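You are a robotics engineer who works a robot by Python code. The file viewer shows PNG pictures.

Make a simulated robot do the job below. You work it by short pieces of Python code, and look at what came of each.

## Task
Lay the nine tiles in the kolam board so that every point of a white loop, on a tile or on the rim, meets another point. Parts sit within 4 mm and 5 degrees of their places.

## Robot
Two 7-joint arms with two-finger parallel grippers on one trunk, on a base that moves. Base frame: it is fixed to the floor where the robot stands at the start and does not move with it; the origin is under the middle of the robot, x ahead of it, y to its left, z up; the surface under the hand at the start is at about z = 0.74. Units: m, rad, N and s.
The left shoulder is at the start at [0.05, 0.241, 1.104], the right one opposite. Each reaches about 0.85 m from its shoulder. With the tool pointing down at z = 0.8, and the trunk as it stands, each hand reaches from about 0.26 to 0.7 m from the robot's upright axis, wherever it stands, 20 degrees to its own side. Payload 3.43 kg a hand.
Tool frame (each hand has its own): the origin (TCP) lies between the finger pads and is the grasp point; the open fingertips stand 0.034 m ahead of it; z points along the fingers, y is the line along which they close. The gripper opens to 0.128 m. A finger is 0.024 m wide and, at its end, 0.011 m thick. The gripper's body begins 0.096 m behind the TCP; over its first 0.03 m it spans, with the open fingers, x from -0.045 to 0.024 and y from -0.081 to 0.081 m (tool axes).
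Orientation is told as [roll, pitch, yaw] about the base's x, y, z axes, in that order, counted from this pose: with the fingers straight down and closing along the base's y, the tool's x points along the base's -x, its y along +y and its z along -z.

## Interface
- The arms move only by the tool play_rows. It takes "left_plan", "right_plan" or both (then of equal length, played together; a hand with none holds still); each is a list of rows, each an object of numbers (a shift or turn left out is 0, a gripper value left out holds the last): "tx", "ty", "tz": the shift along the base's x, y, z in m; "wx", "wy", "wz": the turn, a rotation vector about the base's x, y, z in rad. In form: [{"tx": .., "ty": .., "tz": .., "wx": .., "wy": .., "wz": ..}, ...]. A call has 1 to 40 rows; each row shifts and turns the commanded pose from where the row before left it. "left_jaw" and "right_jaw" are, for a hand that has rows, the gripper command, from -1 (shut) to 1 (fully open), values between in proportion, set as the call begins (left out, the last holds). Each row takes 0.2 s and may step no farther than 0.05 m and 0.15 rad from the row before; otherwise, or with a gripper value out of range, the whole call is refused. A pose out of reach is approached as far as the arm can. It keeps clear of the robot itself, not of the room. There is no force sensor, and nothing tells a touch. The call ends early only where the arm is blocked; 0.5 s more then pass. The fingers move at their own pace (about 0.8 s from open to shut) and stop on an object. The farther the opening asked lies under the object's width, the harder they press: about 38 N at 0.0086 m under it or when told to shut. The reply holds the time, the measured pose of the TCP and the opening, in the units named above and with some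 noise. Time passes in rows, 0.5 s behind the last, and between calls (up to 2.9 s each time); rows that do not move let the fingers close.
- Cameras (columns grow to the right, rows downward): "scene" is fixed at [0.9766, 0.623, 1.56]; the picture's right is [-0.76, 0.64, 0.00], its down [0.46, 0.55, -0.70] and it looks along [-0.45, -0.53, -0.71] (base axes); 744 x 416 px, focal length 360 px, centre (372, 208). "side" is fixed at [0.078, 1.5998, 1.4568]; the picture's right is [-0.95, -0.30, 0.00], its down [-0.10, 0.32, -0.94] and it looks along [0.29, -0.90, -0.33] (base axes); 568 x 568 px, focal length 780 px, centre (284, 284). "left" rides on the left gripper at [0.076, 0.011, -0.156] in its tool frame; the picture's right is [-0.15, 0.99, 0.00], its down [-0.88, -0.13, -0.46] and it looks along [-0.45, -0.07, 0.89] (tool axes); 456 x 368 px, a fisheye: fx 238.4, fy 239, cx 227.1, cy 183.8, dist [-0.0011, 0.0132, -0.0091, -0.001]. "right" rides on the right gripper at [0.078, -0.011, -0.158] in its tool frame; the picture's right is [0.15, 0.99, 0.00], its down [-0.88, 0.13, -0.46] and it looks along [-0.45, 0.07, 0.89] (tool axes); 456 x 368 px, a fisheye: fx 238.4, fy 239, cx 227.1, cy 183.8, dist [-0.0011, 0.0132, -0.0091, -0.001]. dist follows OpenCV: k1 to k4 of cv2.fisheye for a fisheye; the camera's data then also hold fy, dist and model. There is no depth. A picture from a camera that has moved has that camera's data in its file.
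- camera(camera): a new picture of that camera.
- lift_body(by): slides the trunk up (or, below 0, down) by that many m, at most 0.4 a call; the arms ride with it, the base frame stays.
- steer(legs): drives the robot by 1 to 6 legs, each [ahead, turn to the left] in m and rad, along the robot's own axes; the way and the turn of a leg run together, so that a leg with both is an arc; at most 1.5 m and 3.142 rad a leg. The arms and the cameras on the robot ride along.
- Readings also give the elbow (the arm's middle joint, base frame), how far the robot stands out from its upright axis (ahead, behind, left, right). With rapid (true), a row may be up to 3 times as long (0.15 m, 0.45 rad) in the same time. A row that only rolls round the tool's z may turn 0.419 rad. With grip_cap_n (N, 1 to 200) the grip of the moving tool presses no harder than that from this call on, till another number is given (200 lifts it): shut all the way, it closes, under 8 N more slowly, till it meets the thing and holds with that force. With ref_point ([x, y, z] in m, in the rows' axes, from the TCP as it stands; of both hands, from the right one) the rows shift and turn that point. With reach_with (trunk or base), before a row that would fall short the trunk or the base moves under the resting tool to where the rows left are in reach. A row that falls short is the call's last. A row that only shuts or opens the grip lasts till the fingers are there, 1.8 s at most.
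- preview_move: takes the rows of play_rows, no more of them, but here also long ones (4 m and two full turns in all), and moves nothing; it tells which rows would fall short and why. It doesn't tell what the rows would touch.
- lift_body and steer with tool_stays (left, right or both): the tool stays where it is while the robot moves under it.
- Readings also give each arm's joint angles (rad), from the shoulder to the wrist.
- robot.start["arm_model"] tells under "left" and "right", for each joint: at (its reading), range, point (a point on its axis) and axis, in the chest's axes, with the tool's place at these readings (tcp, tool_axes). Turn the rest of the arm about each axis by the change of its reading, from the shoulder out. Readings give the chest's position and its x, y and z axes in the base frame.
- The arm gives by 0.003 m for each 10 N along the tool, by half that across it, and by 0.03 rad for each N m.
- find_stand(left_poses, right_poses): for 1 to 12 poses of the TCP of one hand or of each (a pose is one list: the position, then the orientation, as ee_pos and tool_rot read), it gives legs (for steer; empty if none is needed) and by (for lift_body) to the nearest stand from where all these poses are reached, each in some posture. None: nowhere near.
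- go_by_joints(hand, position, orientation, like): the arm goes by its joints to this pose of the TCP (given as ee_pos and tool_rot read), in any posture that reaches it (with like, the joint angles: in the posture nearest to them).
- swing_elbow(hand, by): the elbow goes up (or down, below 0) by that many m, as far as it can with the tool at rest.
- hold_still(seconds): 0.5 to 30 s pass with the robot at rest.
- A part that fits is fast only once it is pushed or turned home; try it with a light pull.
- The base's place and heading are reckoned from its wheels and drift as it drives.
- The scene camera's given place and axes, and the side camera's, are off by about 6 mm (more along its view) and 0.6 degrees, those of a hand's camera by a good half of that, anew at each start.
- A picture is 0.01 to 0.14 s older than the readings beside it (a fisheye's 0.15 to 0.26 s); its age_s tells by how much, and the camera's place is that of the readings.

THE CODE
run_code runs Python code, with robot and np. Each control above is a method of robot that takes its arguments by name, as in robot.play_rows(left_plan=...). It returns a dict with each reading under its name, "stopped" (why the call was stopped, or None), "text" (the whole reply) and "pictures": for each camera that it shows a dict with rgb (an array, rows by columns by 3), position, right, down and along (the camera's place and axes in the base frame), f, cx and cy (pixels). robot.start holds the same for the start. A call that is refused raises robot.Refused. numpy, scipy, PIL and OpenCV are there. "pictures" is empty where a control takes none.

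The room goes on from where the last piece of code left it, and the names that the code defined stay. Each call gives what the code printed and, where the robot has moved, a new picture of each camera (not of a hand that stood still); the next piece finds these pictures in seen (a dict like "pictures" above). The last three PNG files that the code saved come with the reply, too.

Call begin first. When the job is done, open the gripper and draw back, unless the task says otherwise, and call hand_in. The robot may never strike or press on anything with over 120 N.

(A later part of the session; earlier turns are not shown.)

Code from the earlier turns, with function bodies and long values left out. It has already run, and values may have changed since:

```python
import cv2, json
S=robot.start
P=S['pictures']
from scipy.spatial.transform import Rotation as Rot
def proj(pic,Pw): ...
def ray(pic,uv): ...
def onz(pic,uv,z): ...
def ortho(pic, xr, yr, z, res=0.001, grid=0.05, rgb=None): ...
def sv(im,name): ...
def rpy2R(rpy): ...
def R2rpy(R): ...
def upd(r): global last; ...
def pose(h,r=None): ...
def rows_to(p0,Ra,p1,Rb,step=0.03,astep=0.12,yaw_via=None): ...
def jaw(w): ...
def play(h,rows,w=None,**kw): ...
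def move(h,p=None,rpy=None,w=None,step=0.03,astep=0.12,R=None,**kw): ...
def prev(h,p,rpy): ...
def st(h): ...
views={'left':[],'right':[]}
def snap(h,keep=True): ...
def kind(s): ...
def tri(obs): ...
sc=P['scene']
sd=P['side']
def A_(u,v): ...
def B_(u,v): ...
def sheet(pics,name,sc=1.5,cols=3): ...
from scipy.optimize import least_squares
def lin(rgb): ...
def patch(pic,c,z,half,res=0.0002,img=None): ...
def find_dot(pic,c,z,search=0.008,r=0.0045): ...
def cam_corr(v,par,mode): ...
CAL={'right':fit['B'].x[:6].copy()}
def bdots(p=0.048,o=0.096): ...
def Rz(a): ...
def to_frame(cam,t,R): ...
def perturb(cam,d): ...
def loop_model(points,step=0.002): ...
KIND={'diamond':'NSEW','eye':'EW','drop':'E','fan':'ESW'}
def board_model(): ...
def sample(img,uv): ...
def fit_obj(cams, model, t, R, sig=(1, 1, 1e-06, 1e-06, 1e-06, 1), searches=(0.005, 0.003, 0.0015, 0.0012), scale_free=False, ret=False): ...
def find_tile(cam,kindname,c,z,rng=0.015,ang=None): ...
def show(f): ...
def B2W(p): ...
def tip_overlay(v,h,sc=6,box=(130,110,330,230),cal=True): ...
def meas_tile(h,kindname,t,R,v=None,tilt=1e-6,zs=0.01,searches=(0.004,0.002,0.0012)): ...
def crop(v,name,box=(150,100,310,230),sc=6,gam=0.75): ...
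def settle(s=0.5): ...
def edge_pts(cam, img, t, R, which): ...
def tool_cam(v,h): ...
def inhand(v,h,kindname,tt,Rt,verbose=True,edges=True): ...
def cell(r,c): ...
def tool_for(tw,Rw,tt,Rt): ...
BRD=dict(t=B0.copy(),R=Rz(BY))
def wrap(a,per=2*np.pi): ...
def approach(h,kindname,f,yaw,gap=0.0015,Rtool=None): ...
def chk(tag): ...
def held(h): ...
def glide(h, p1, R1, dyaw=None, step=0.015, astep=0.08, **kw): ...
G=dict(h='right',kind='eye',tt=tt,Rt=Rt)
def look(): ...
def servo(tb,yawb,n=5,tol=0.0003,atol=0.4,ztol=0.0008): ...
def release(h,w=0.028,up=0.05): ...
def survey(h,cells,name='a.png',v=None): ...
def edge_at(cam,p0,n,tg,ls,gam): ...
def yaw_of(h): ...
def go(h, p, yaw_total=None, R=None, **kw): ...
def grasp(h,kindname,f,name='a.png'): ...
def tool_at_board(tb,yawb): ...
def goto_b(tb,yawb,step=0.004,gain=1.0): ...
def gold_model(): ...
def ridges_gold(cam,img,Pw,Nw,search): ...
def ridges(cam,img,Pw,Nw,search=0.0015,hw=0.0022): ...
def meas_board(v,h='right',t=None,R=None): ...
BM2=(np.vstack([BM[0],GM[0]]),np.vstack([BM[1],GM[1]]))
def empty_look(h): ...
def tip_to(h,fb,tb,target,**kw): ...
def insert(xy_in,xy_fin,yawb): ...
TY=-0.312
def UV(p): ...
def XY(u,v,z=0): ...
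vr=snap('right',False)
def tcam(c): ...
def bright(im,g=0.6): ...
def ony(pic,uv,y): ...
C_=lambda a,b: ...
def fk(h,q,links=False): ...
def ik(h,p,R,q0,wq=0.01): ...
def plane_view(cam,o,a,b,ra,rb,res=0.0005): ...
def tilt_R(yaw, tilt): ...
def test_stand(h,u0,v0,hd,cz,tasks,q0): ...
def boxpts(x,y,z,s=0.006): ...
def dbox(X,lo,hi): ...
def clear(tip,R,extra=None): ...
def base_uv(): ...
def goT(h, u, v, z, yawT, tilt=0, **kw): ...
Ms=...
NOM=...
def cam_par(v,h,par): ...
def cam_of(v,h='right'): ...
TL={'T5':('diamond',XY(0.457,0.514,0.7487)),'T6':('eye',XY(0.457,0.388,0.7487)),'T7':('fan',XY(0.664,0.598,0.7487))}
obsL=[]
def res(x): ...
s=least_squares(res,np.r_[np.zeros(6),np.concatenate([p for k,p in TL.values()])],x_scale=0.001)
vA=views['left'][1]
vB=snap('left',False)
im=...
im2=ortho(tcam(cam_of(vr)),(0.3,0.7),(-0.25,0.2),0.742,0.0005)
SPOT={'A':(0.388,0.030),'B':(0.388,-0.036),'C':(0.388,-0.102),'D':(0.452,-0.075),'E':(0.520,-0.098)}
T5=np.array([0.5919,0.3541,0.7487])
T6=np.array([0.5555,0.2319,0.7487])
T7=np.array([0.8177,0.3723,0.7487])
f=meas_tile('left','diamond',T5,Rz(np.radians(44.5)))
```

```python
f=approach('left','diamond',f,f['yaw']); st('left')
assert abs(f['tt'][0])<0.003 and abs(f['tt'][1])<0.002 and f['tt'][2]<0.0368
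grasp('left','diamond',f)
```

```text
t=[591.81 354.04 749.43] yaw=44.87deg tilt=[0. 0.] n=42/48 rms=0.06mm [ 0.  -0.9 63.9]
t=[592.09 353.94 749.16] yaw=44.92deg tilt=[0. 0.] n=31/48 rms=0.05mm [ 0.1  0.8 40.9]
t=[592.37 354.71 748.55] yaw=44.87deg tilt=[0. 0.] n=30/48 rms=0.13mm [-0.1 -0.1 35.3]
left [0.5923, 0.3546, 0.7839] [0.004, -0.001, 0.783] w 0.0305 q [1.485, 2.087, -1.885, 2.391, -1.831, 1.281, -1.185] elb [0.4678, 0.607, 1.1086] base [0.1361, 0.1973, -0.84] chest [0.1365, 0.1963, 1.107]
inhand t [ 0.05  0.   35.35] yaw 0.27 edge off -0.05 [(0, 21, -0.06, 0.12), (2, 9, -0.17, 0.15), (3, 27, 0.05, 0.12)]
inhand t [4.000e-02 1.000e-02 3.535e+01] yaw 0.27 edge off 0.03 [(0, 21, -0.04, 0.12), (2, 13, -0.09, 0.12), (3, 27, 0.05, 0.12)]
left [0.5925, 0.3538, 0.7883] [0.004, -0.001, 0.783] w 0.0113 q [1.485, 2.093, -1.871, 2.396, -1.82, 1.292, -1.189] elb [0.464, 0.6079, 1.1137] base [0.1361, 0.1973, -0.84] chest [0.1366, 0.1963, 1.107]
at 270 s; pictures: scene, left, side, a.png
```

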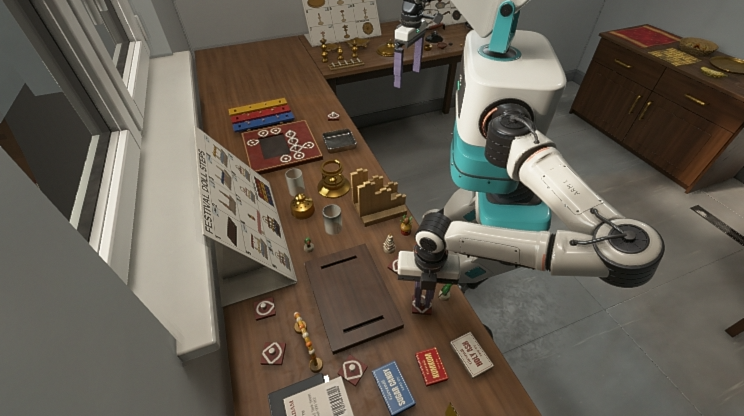

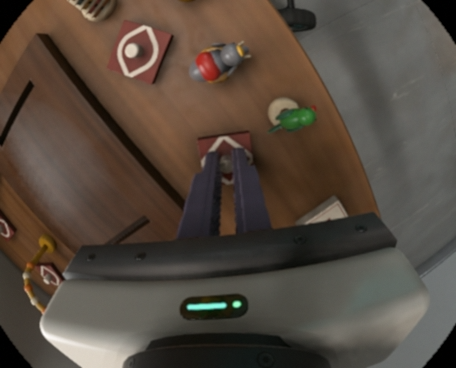

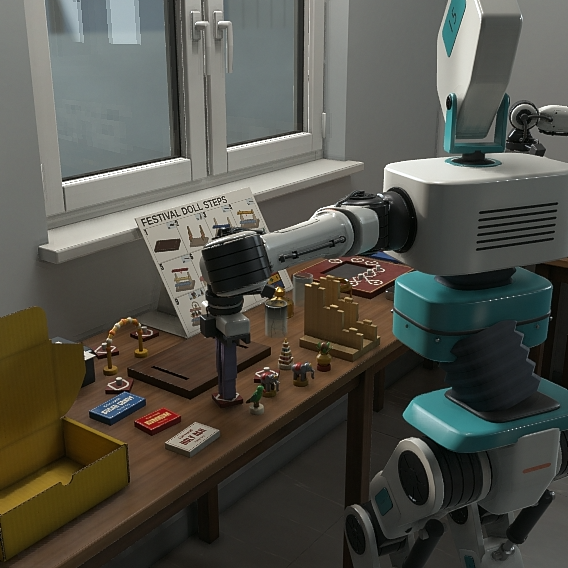

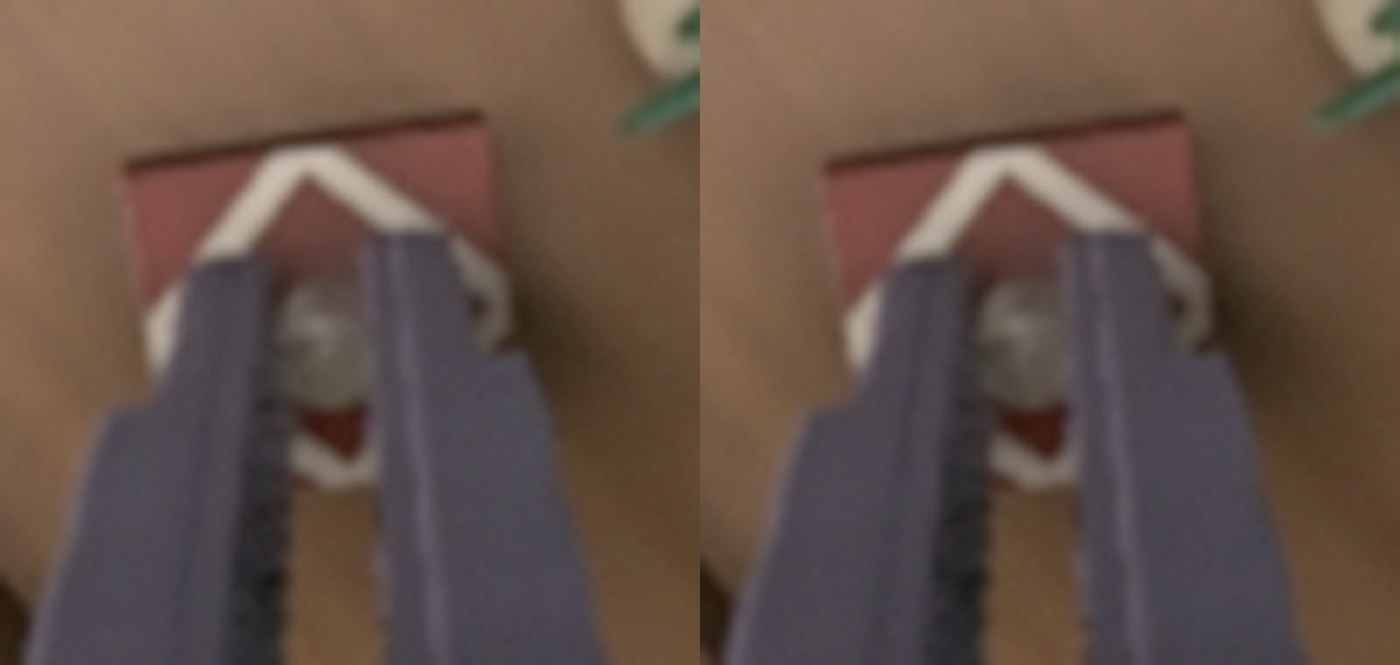

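```python
print('stairs top',UV(tri([(sc,(180+583/3.2,70+316/3.2)),(sd,(992/3,180+288/3))])[0]),UV(tri([(sc,(180+597/3.2,70+357/3.2)),(sd,(948/3,180+309/3))])[0]))
def tile_to(u,v,z,yawT,**kw):
    p,R=tool_for(XY(u,v,z),Rz(TY+yawT),G['tt'],G['Rt']); r=go(G['h'],p,None,R=R,**kw); held(G['h']); return r
def tile_now():
    p,R=pose(G['h']); t=UV(p+R@G['tt']); Rw=R@G['Rt']; return t,wrap(np.arctan2(Rw[1,0],Rw[0,0])-TY)
def ferry(spot,yawT,first=(0.57,0.40)):
    t,a=tile_now()
    tile_to(first[0],first[1],0.86,a+wrap(yawT-a)*0.4,step=0.02,astep=0.1)
    tile_to(0.52,0.30,0.912,a+wrap(yawT-a)*0.7,step=0.02,astep=0.1)
    tile_to(min(spot[0],0.46),min(spot[1],0.0),0.912,yawT,step=0.025,astep=0.1)
    tile_to(spot[0],spot[1],0.86,yawT,step=0.02); st(G['h'])
    tile_to(spot[0],spot[1],0.785,yawT,step=0.015); settle(); st(G['h'])
t,a=tile_now(); print(t,a)
tile_to(t[0],t[1],0.79,a,step=0.008)
ferry(SPOT['E'],np.pi/2)
v=snap('left',False); inhand(v,'left',G['kind'],G['tt'],G['Rt'])
```

```text
stairs top [0.45917013 0.13478384 0.8931182 ] [0.46567614 0.18570592 0.88884786]
[0.45515658 0.5186448  0.75295079] 1.0996544312213938
left [0.4658, -0.2531, 0.8966] [-0.001, 0.006, 1.251] w 0.0113 q [1.606, -0.182, -1.546, 0.719, -1.56, 1.604, -0.152] elb [0.4939, 0.0468, 1.1185] base [0.1361, 0.1973, -0.84] chest [0.1363, 0.1967, 1.1077]
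left [0.4633, -0.2538, 0.8187] [0.011, 0.0, 1.263] w 0.0113 q [1.478, -0.201, -1.606, 0.675, -1.606, 1.492, -0.164] elb [0.4888, 0.046, 1.0797] base [0.1361, 0.1973, -0.84] chest [0.1364, 0.1967, 1.1077]
inhand t [ 0.08  0.06 35.35] yaw 0.18 edge off 0.06 [(0, 24, -0.02, 0.2), (2, 9, -0.1, 0.16), (3, 21, 0.04, 0.12)]
at 286 s; pictures: scene, left, side
```

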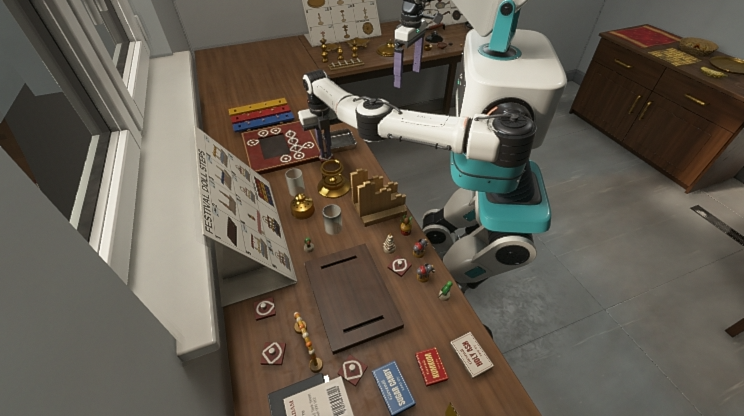

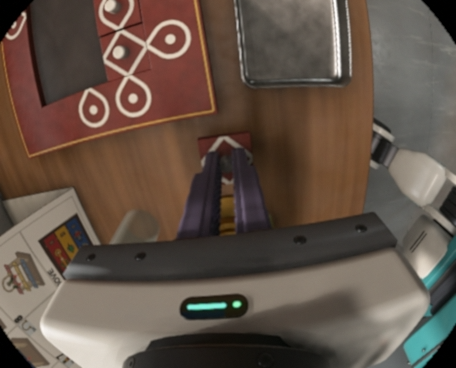

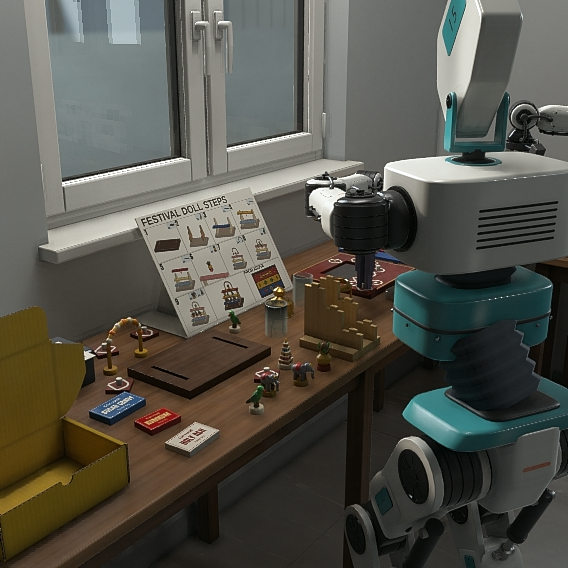

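```python
fb=fit_obj([cam_of(v,'left')],BM2,BRD['t'],BRD['R'],sig=(.01,.01,.004,.008,.008,.03),searches=(0.008,0.005,0.003,0.0015,0.0012)); print(show(fb))
BRD['t']=fb['t'].copy(); BRD['R']=Rz(fb['yaw'])
staged={}
def set_down(spot,yawT,key,zt=0.7488):
    h=G['h']
    tile_to(spot[0],spot[1],zt+0.006,yawT,step=0.008); settle()
    t,a=tile_now(); p,R=pose(h); move(h,p+[0,0,zt-t[2]],step=0.002); settle(); t,a=tile_now(); print('down',t,a)
    if t[2]>zt+0.0007:
        p,R=pose(h); move(h,p+[0,0,zt-t[2]],step=0.002); t,a=tile_now(); print('down',t,a)
    release(h,up=0.07)
    f=meas_tile(h,G['kind'],XY(*t),Rz(TY+a)); print('lies at',show(f),UV(f['t'])); staged[key]=(G['kind'],f['t'],f['yaw'])
def ferry(spot,yawT,first=(0.57,0.40)):
    t,a=tile_now()
    tile_to(first[0],first[1],0.87,a+wrap(yawT-a)*0.4,step=0.02,astep=0.1)
    tile_to(0.52,0.30,0.932,a+wrap(yawT-a)*0.7,step=0.02,astep=0.1)
    tile_to(min(spot[0],0.46),min(spot[1],0.03),0.932,yawT,step=0.025,astep=0.1)
    tile_to(spot[0],spot[1],0.86,yawT,step=0.02)
    tile_to(spot[0],spot[1],0.78,yawT,step=0.015); settle(); st(G['h'])
set_down(SPOT['E'],np.pi/2,'E'); st('left')
```

```text
t=[ 537.88 -451.92  756.82] yaw=-17.24deg tilt=[0.24 0.16] n=218/446 rms=0.12mm
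down [ 0.52094155 -0.09837685  0.75005068] 1.5706483680081993
down [ 0.52097225 -0.09847203  0.74995068] 1.5706483680081993
lies at t=[ 466.28 -251.9   748.1 ] yaw=71.67deg tilt=[-0.  0.] n=46/48 rms=0.05mm [ 0.52109592 -0.09661043  0.74809841]
left [0.468, -0.2531, 0.8522] [-0.003, -0.002, 1.252] w 0.0282 q [1.536, -0.192, -1.588, 0.695, -1.587, 1.543, -0.164] elb [0.4948, 0.0448, 1.0995] base [0.1361, 0.1973, -0.84] chest [0.1363, 0.1967, 1.1077]
at 294 s; pictures: scene, left, side
```

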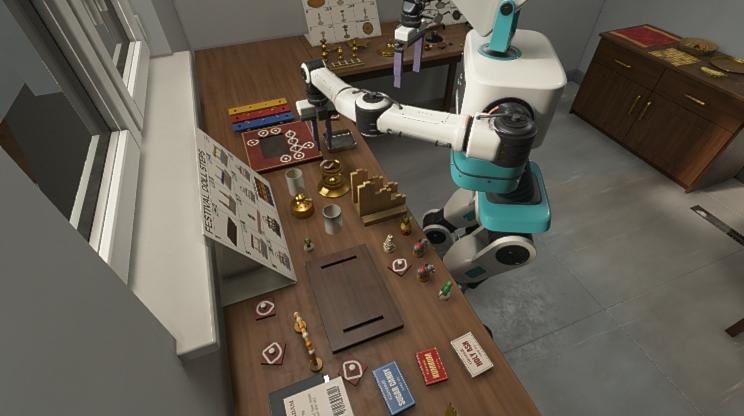

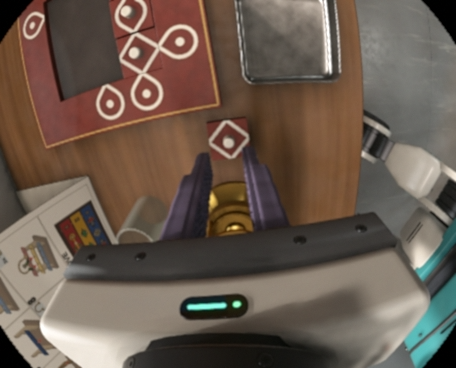

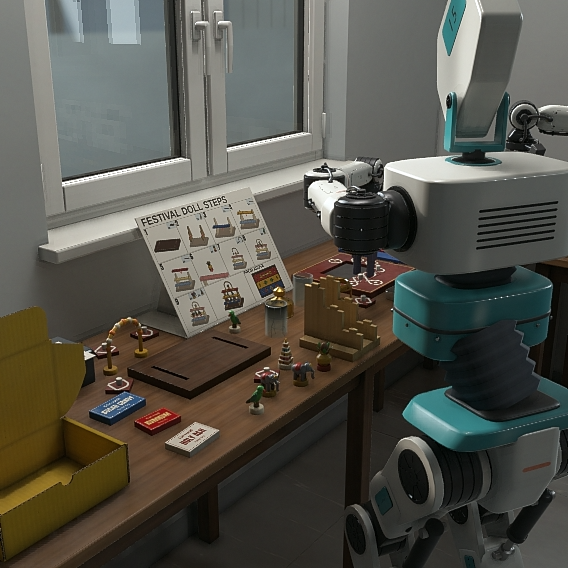

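```python
SPOT.update(A=(0.393,0.037),B=(0.393,-0.029),C=(0.394,-0.095),D=(0.457,-0.066))
def back_to(u,v,z,yawT,tilt=0,w=0.026):
    p,R=pose('left'); t=UV(p); y0=wrap(yaw_of('left')-TY)
    goT('left',min(t[0],0.48),t[1],0.97,y0,step=0.04,w=w)
    goT('left',0.52,0.33,0.97,y0+wrap(yawT-y0)*0.7,step=0.045,astep=0.14)
    goT('left',u,v,z,yawT,tilt,step=0.04,astep=0.14); settle(); st('left')
t=UV(T6); back_to(t[0],t[1],0.865,np.radians(101.8)-TY)
f=meas_tile('left','eye',T6,Rz(np.radians(101.8))); print(show(f))
```

```text
left [0.5567, 0.2317, 0.8628] [0.0, -0.002, 1.778] w 0.0258 q [1.421, 1.644, -1.466, 2.51, -1.6, 1.538, 0.34] elb [0.5797, 0.5292, 1.1099] base [0.1361, 0.1973, -0.84] chest [0.1363, 0.1967, 1.1077]
t=[554.   231.71 746.6 ] yaw=102.07deg tilt=[-0.  0.] n=48/50 rms=0.06mm
at 301 s; pictures: scene, left, side
```

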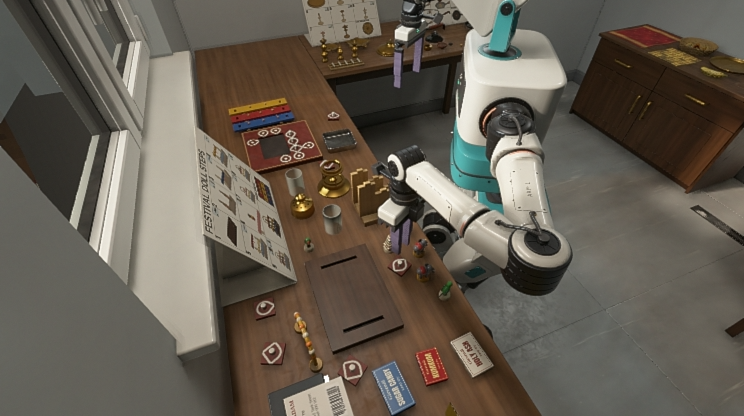

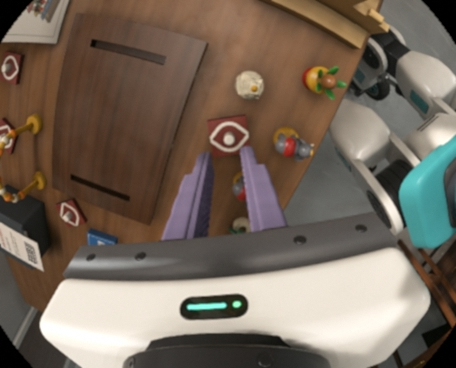

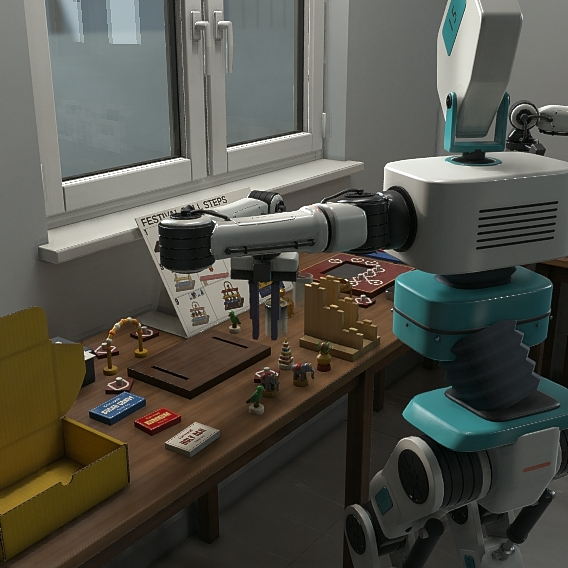

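```python
f=approach('left','eye',f,f['yaw']); st('left')
assert abs(f['tt'][0])<0.003 and abs(f['tt'][1])<0.002 and f['tt'][2]<0.0368
grasp('left','eye',f)
```

```text
t=[555.13 233.05 748.45] yaw=102.29deg tilt=[-0.  0.] n=39/50 rms=0.06mm [-0.  -1.7 63.9]
t=[555.49 232.09 748.07] yaw=99.98deg tilt=[-0.  0.] n=30/50 rms=0.09mm [ 0.  -0.  40.5]
t=[554.89 232.28 747.92] yaw=103.62deg tilt=[-0.  0.] n=26/50 rms=0.07mm [ 0.7  0.5 36. ]
left [0.5551, 0.233, 0.7839] [-0.003, 0.0, 1.78] w 0.0258 q [1.216, 1.592, -1.628, 2.466, -1.899, 1.314, 0.391] elb [0.5872, 0.5231, 1.1022] base [0.1361, 0.1973, -0.84] chest [0.1363, 0.1967, 1.1077]
inhand t [6.100e-01 3.000e-02 3.578e+01] yaw 1.02 edge off 0.33 [(0, 26, 0.03, 0.05), (3, 42, 0.0, 0.15)]
inhand t [ 6.100e-01 -3.000e-02  3.578e+01] yaw 1.23 edge off 0.43 [(0, 25, 0.03, 0.05), (3, 35, -0.0, 0.13)]
left [0.5559, 0.2325, 0.7878] [0.001, 0.004, 1.779] w 0.0114 q [1.222, 1.6, -1.62, 2.468, -1.881, 1.314, 0.38] elb [0.5864, 0.5196, 1.1002] base [0.1361, 0.1973, -0.84] chest [0.1364, 0.1967, 1.1077]
at 311 s; pictures: scene, left, side, a.png
```

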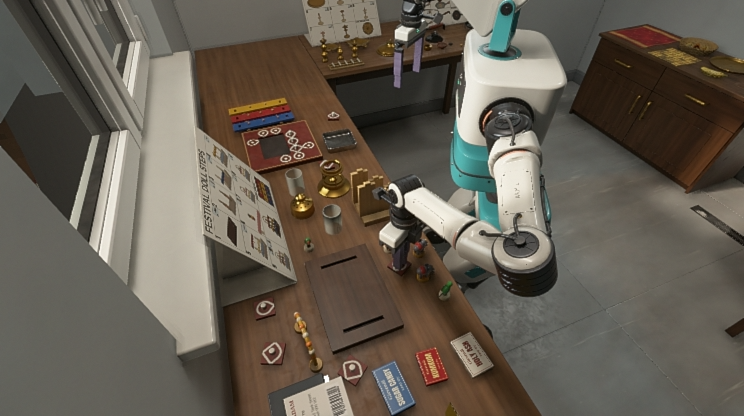

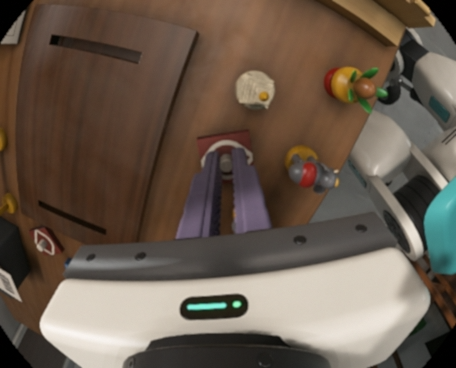

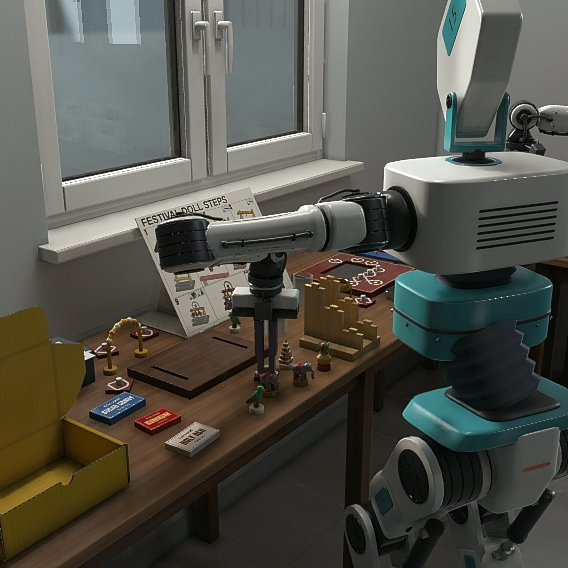

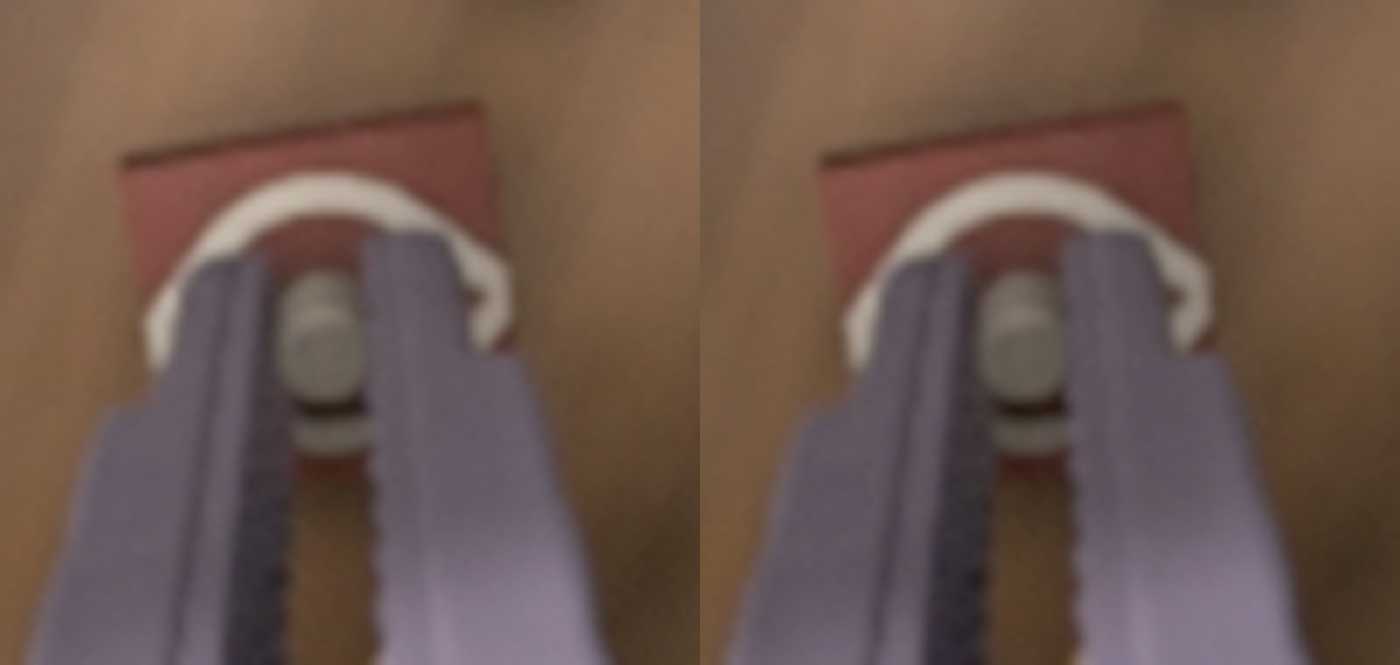

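```python
t,a=tile_now(); print(t,a)
tile_to(t[0]+0.012,t[1]+0.003,0.80,a,step=0.008)
ferry(SPOT['C'],np.pi/2,first=(0.55,0.39))
v=snap('left',False); inhand(v,'left',G['kind'],G['tt'],G['Rt'])
set_down(SPOT['C'],np.pi/2,'C'); st('left')
```

```text
[0.45800838 0.39123269 0.75201865] 2.1087600800387998
left [0.3467, -0.2129, 0.8169] [-0.002, 0.008, 1.247] w 0.0114 q [1.464, -0.171, -1.613, 1.148, -1.658, 1.501, 0.267] elb [0.4969, 0.0506, 1.0769] base [0.1361, 0.1973, -0.84] chest [0.1372, 0.1967, 1.1046]
inhand t [ 0.67 -0.13 35.78] yaw 1.20 edge off 0.21 [(0, 29, -0.02, 0.11), (2, 9, -0.13, 0.18), (3, 43, 0.02, 0.08)]
down [ 0.39330094 -0.09434447  0.74841535] 1.570760301995426
lies at t=[ 344.61 -211.02  747.64] yaw=72.12deg tilt=[0. 0.] n=50/50 rms=0.06mm [ 0.3927495  -0.09505148  0.74763764]
left [0.3455, -0.2096, 0.8544] [0.001, -0.002, 1.243] w 0.0281 q [1.531, -0.166, -1.567, 1.166, -1.609, 1.566, 0.271] elb [0.498, 0.0509, 1.0951] base [0.1361, 0.1973, -0.84] chest [0.1371, 0.1967, 1.1046]
at 335 s; pictures: scene, left, side
```

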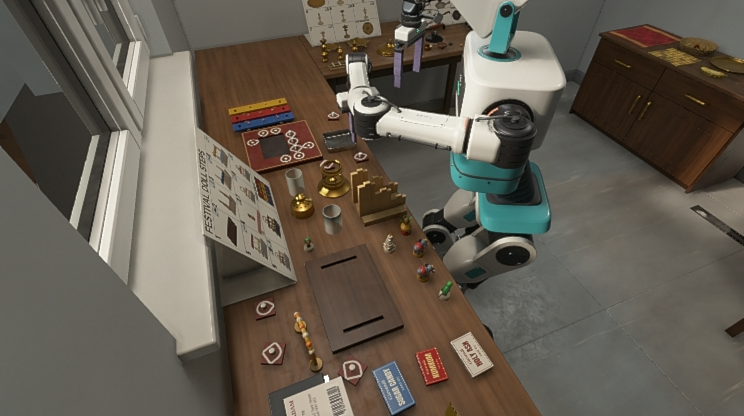

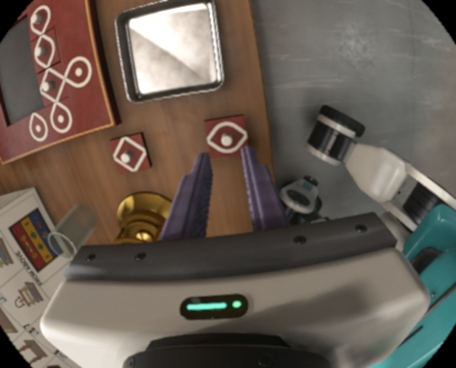

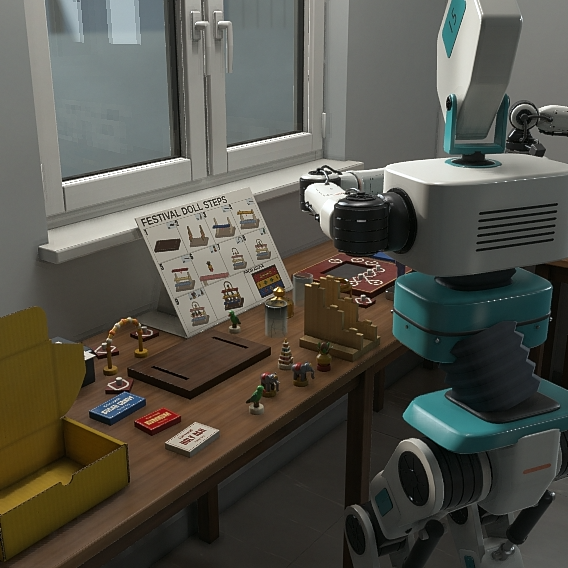

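```python
t=UV(T7); back_to(t[0],t[1],0.89,np.radians(18.4)-TY)
f=meas_tile('left','fan',T7,Rz(np.radians(-161.6))); print(show(f),UV(f['t']))
c=tcam(cam_of(f['v'],'left'))
sv(np.hstack([ortho(c,(0.55,0.85),(0.45,0.75),z,0.0004) for z in (0.748,0.805)]),'a.png')
```

```text
left [0.8177, 0.3723, 0.8907] [0.001, -0.002, 0.321] w 0.0262 q [1.408, 1.686, -1.356, 1.511, -1.557, 1.627, -2.155] elb [0.57, 0.5404, 1.1104] base [0.1361, 0.1973, -0.84] chest [0.1371, 0.1964, 1.1037]
t=[818.88 370.81 748.25] yaw=-161.10deg tilt=[0. 0.] n=49/49 rms=0.07mm [0.66551804 0.60427206 0.74824669]
at 343 s; pictures: scene, left, side, a.png
```

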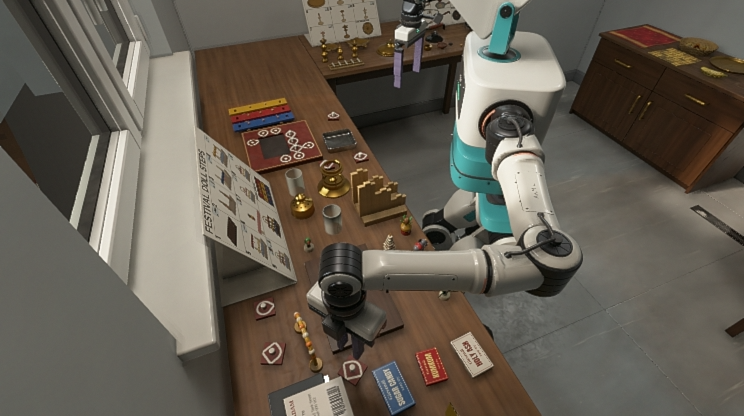

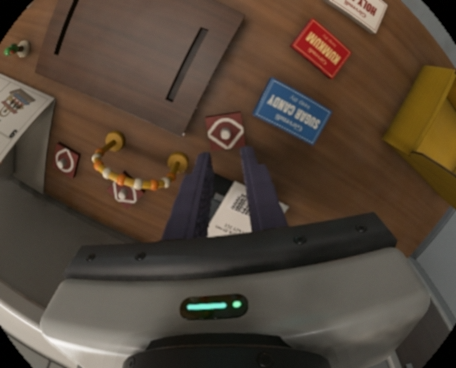

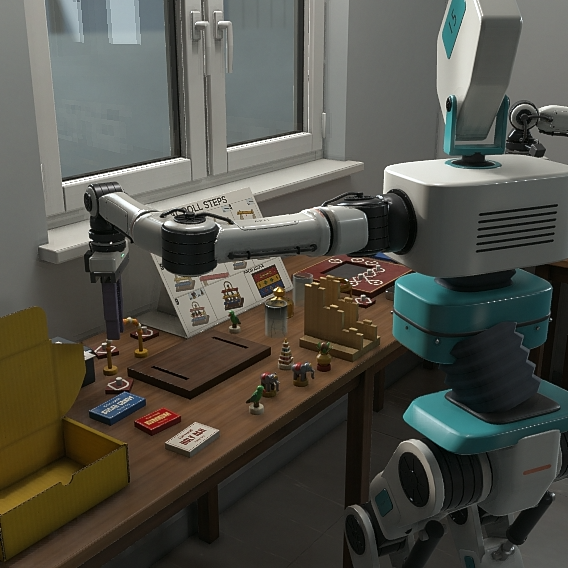

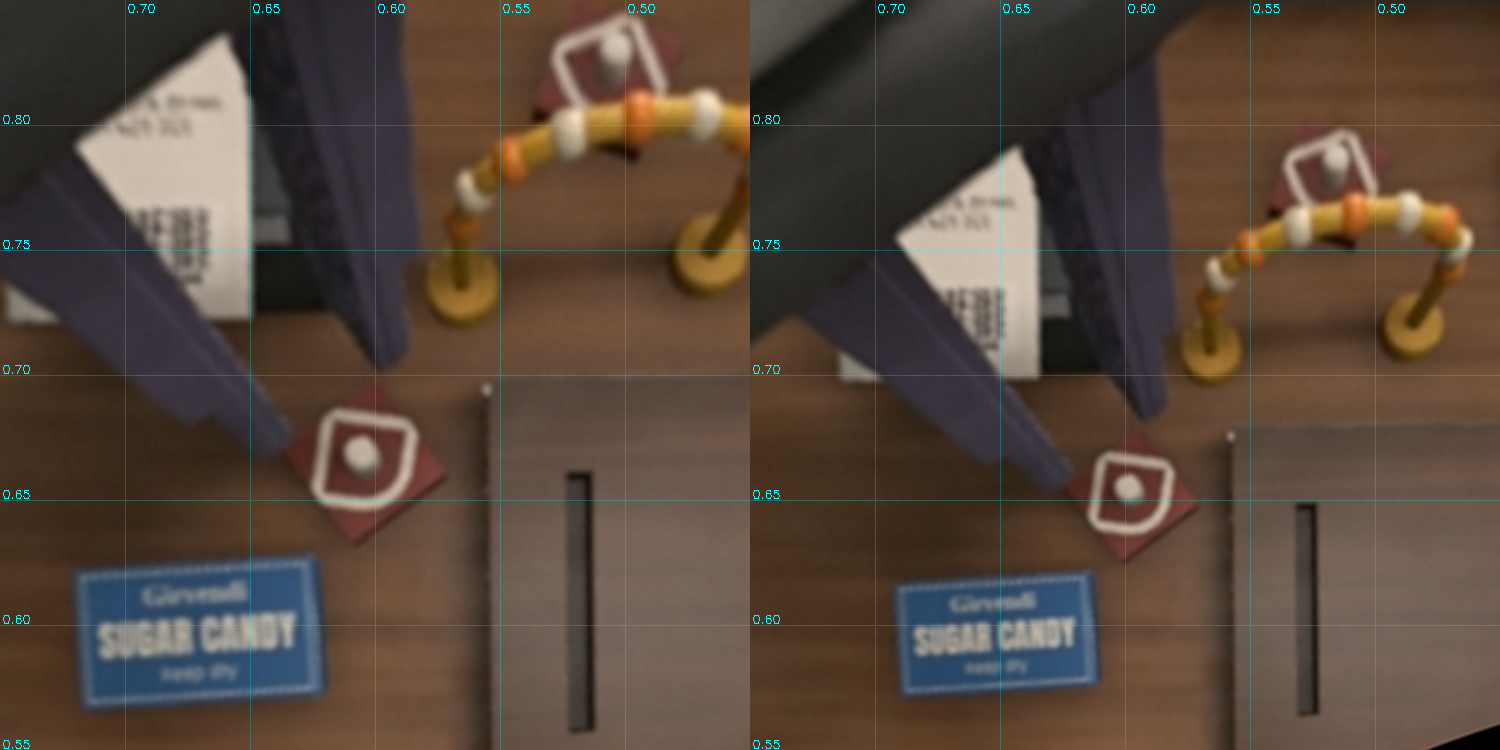

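```python
f=approach('left','fan',f,f['yaw']+np.pi); st('left')
assert abs(f['tt'][0])<0.003 and abs(f['tt'][1])<0.002 and f['tt'][2]<0.0368
grasp('left','fan',f)
```

```text
t=[818.21 370.65 749.06] yaw=-162.02deg tilt=[0. 0.] n=37/49 rms=0.06mm [-0.1  0.  63.1]
t=[818.03 369.45 749.42] yaw=-161.31deg tilt=[0. 0.] n=26/49 rms=0.06mm [-0.3  0.3 41.6]
t=[817.75 369.55 749.4 ] yaw=-162.27deg tilt=[0. 0.] n=19/49 rms=0.04mm [ 0.8 -0.1 34.3]
left [0.8184, 0.37, 0.7837] [-0.003, -0.001, 0.328] w 0.0262 q [1.23, 1.646, -1.527, 1.473, -1.515, 1.274, -2.155] elb [0.5792, 0.5296, 1.1077] base [0.1361, 0.1973, -0.84] chest [0.1371, 0.1964, 1.1037]
inhand t [ 0.95  0.04 34.5 ] yaw -179.88 edge off -0.04 [(0, 21, -0.07, 0.05), (1, 43, 0.04, 0.09), (2, 8, -0.09, 0.1), (4, 7, -0.15, 0.09)]
inhand t [ 0.94  0.05 34.5 ] yaw 180.00 edge off -0.02 [(0, 21, -0.07, 0.04), (1, 43, 0.04, 0.1), (2, 9, -0.13, 0.18), (4, 10, -0.13, 0.15)]
left [0.8197, 0.3704, 0.7886] [0.003, 0.0, 0.33] w 0.0113 q [1.234, 1.644, -1.517, 1.471, -1.517, 1.295, -2.155] elb [0.5794, 0.5305, 1.1067] base [0.1361, 0.1973, -0.84] chest [0.1372, 0.1965, 1.1037]
at 353 s; pictures: scene, left, side, a.png
```

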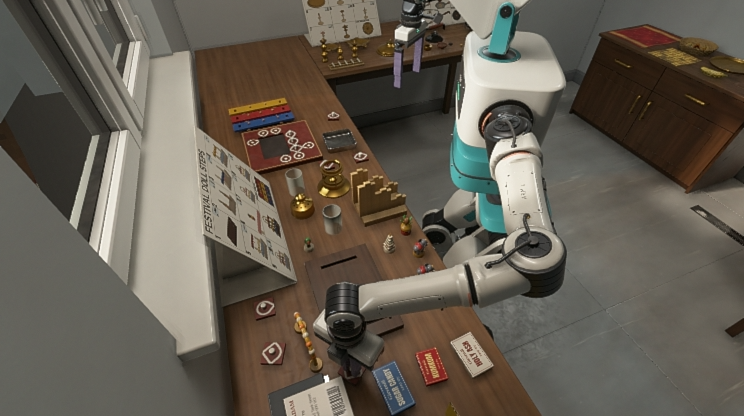

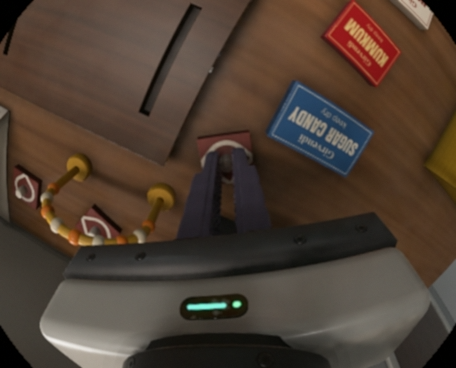

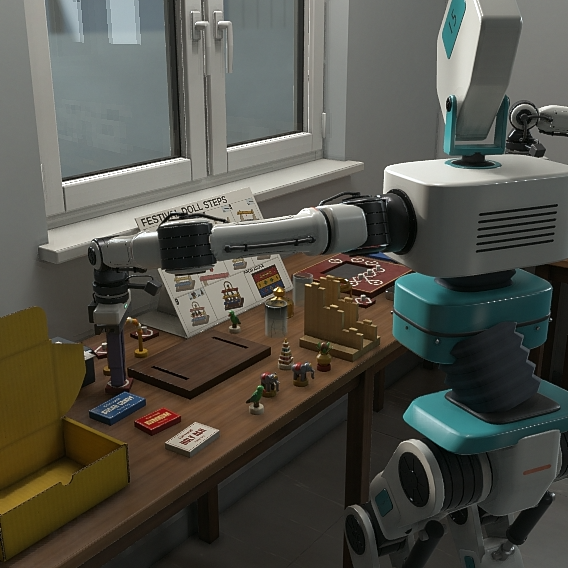

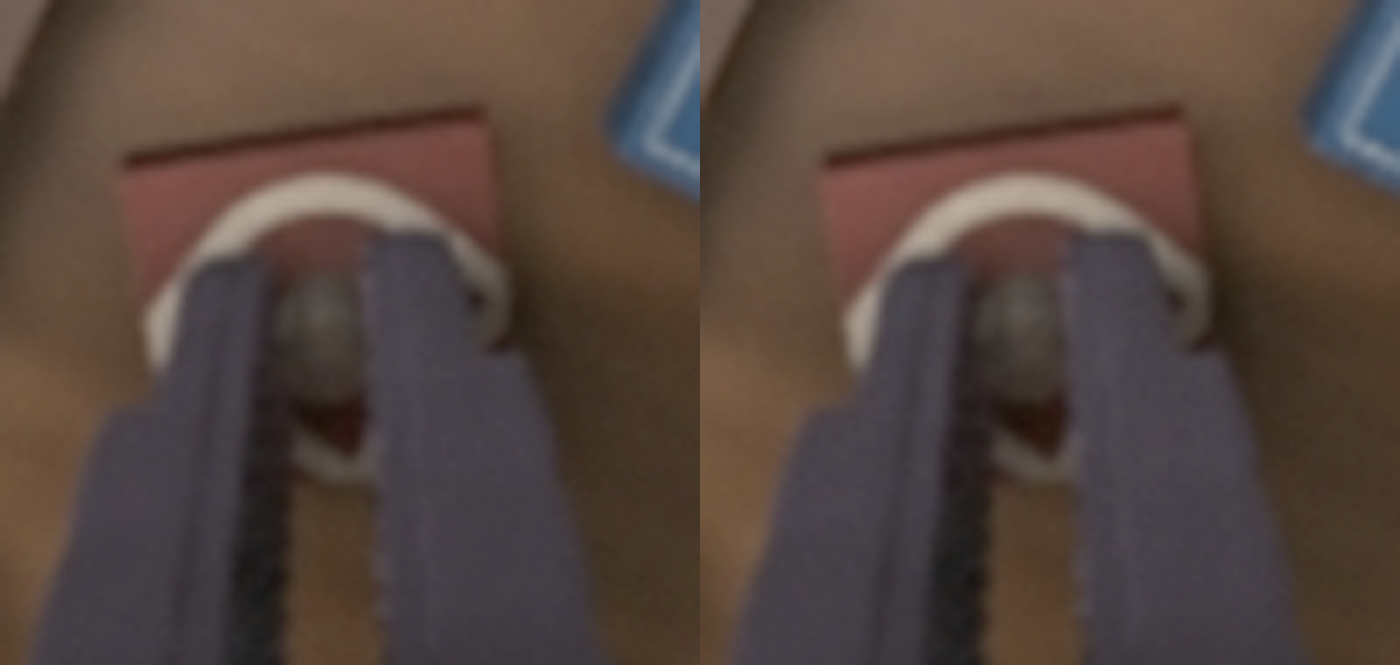

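```python
t,a=tile_now(); print(t,a)
tile_to(t[0]-0.003,t[1],0.785,a,step=0.008)
tile_to(0.615,0.54,0.795,a,step=0.015)
ferry(SPOT['B'],-np.pi/2,first=(0.57,0.42))
v=snap('left',False); inhand(v,'left',G['kind'],G['tt'],G['Rt'])
set_down(SPOT['B'],-np.pi/2,'B'); st('left')
```

```text
[0.66558221 0.60367989 0.75409969] -2.4975281018207243
left [0.3658, -0.1463, 0.815] [0.003, 0.004, 1.255] w 0.0113 q [1.461, 0.052, -1.616, 1.518, -1.679, 1.51, 0.422] elb [0.551, 0.0896, 1.0679] base [0.1361, 0.1973, -0.84] chest [0.1371, 0.1953, 1.1046]
inhand t [ 0.97  0.   34.5 ] yaw -179.67 edge off 0.14 [(0, 24, -0.07, 0.07), (1, 43, 0.02, 0.12), (4, 8, -0.15, 0.15)]
down [ 0.39309299 -0.02874794  0.74989759] -1.572528107007824
down [ 0.39309299 -0.02874794  0.74979759] -1.572528107007824
lies at t=[ 368.18 -149.47  748.85] yaw=-107.72deg tilt=[-0.  0.] n=49/49 rms=0.05mm [ 0.39628951 -0.02923349  0.7488474 ]
left [0.3658, -0.1477, 0.8547] [0.008, -0.004, 1.258] w 0.028 q [1.522, 0.045, -1.562, 1.515, -1.611, 1.576, 0.421] elb [0.5519, 0.087, 1.0929] base [0.1361, 0.1973, -0.84] chest [0.137, 0.1953, 1.1046]
at 378 s; pictures: scene, left, side
```

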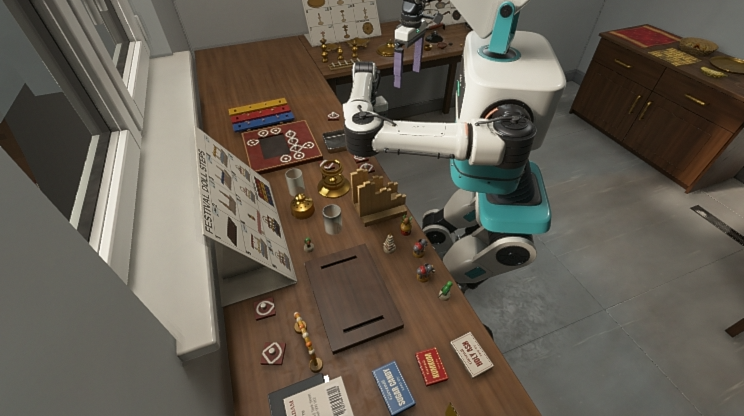

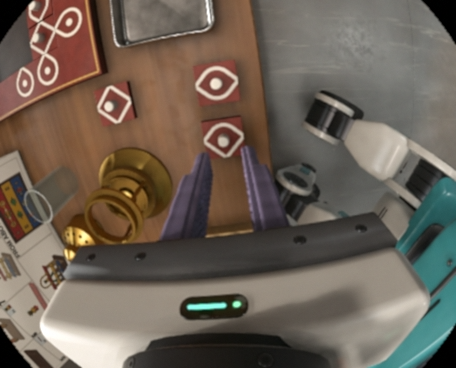

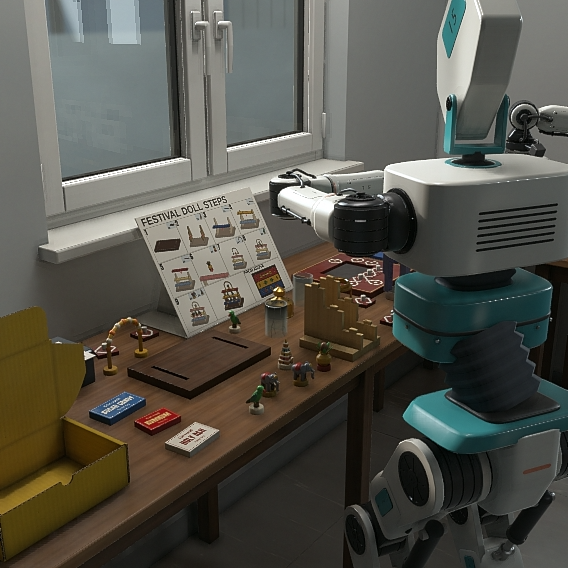

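```python
back_to(0.70,0.46,0.93,1.2,w=0.024); va=snap('left',False)
goT('left',0.775,0.46,0.92,0.0,0.15,step=0.03,astep=0.14); settle(); st('left'); vb=snap('left',False)
c=cam_of(vb,'left'); far={}
for nm,k,p in (('T8','drop',XY(0.816,0.386,0.7487)),('T9','fan',XY(0.818,0.506,0.7487))):
    t,a,s_=find_tile(c,k,p[:2],p[2],rng=0.02); f=meas_tile('left',k,t,Rz(a),v=vb); print(nm,show(f),UV(f['t']),np.degrees(wrap(f['yaw']-TY))); far[nm]=f
sv(np.hstack([ortho(tcam(cam_of(v_,'left')),(0.65,0.98),(0.26,0.62),0.742,0.0004) for v_ in (va,vb)]),'a.png')
sv(np.hstack([cv2.resize(bright(v_['rgb'],0.75),None,fx=2,fy=2,interpolation=cv2.INTER_CUBIC) for v_ in (va,vb)]),'b.png')
```

```text
left [0.8073, 0.2239, 0.9313] [-0.006, 0.002, 0.885] w 0.0241 q [1.518, 1.36, -1.323, 1.511, -1.595, 1.759, -1.269] elb [0.6264, 0.4583, 1.1092] base [0.1361, 0.1973, -0.84] chest [0.1374, 0.196, 1.1086]
left [0.8787, 0.2007, 0.9196] [0.004, -0.149, -0.312] w 0.0241 q [1.491, 1.243, -1.312, 1.297, -1.728, 1.616, -2.578] elb [0.6415, 0.4249, 1.106] base [0.1361, 0.1973, -0.84] chest [0.1374, 0.196, 1.1086]
T8 t=[898.93 115.77 746.  ] yaw=-110.80deg tilt=[-0. -0.] n=42/51 rms=0.05mm [0.81999042 0.38611359 0.74600386] -92.92784863341384
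T9 t=[934.74 229.41 747.43] yaw=139.66deg tilt=[0. 0.] n=45/49 rms=0.08mm [0.8191883  0.5052644  0.74743168] 157.5373731285255
at 389 s; pictures: scene, left, side, a.png, b.png
```

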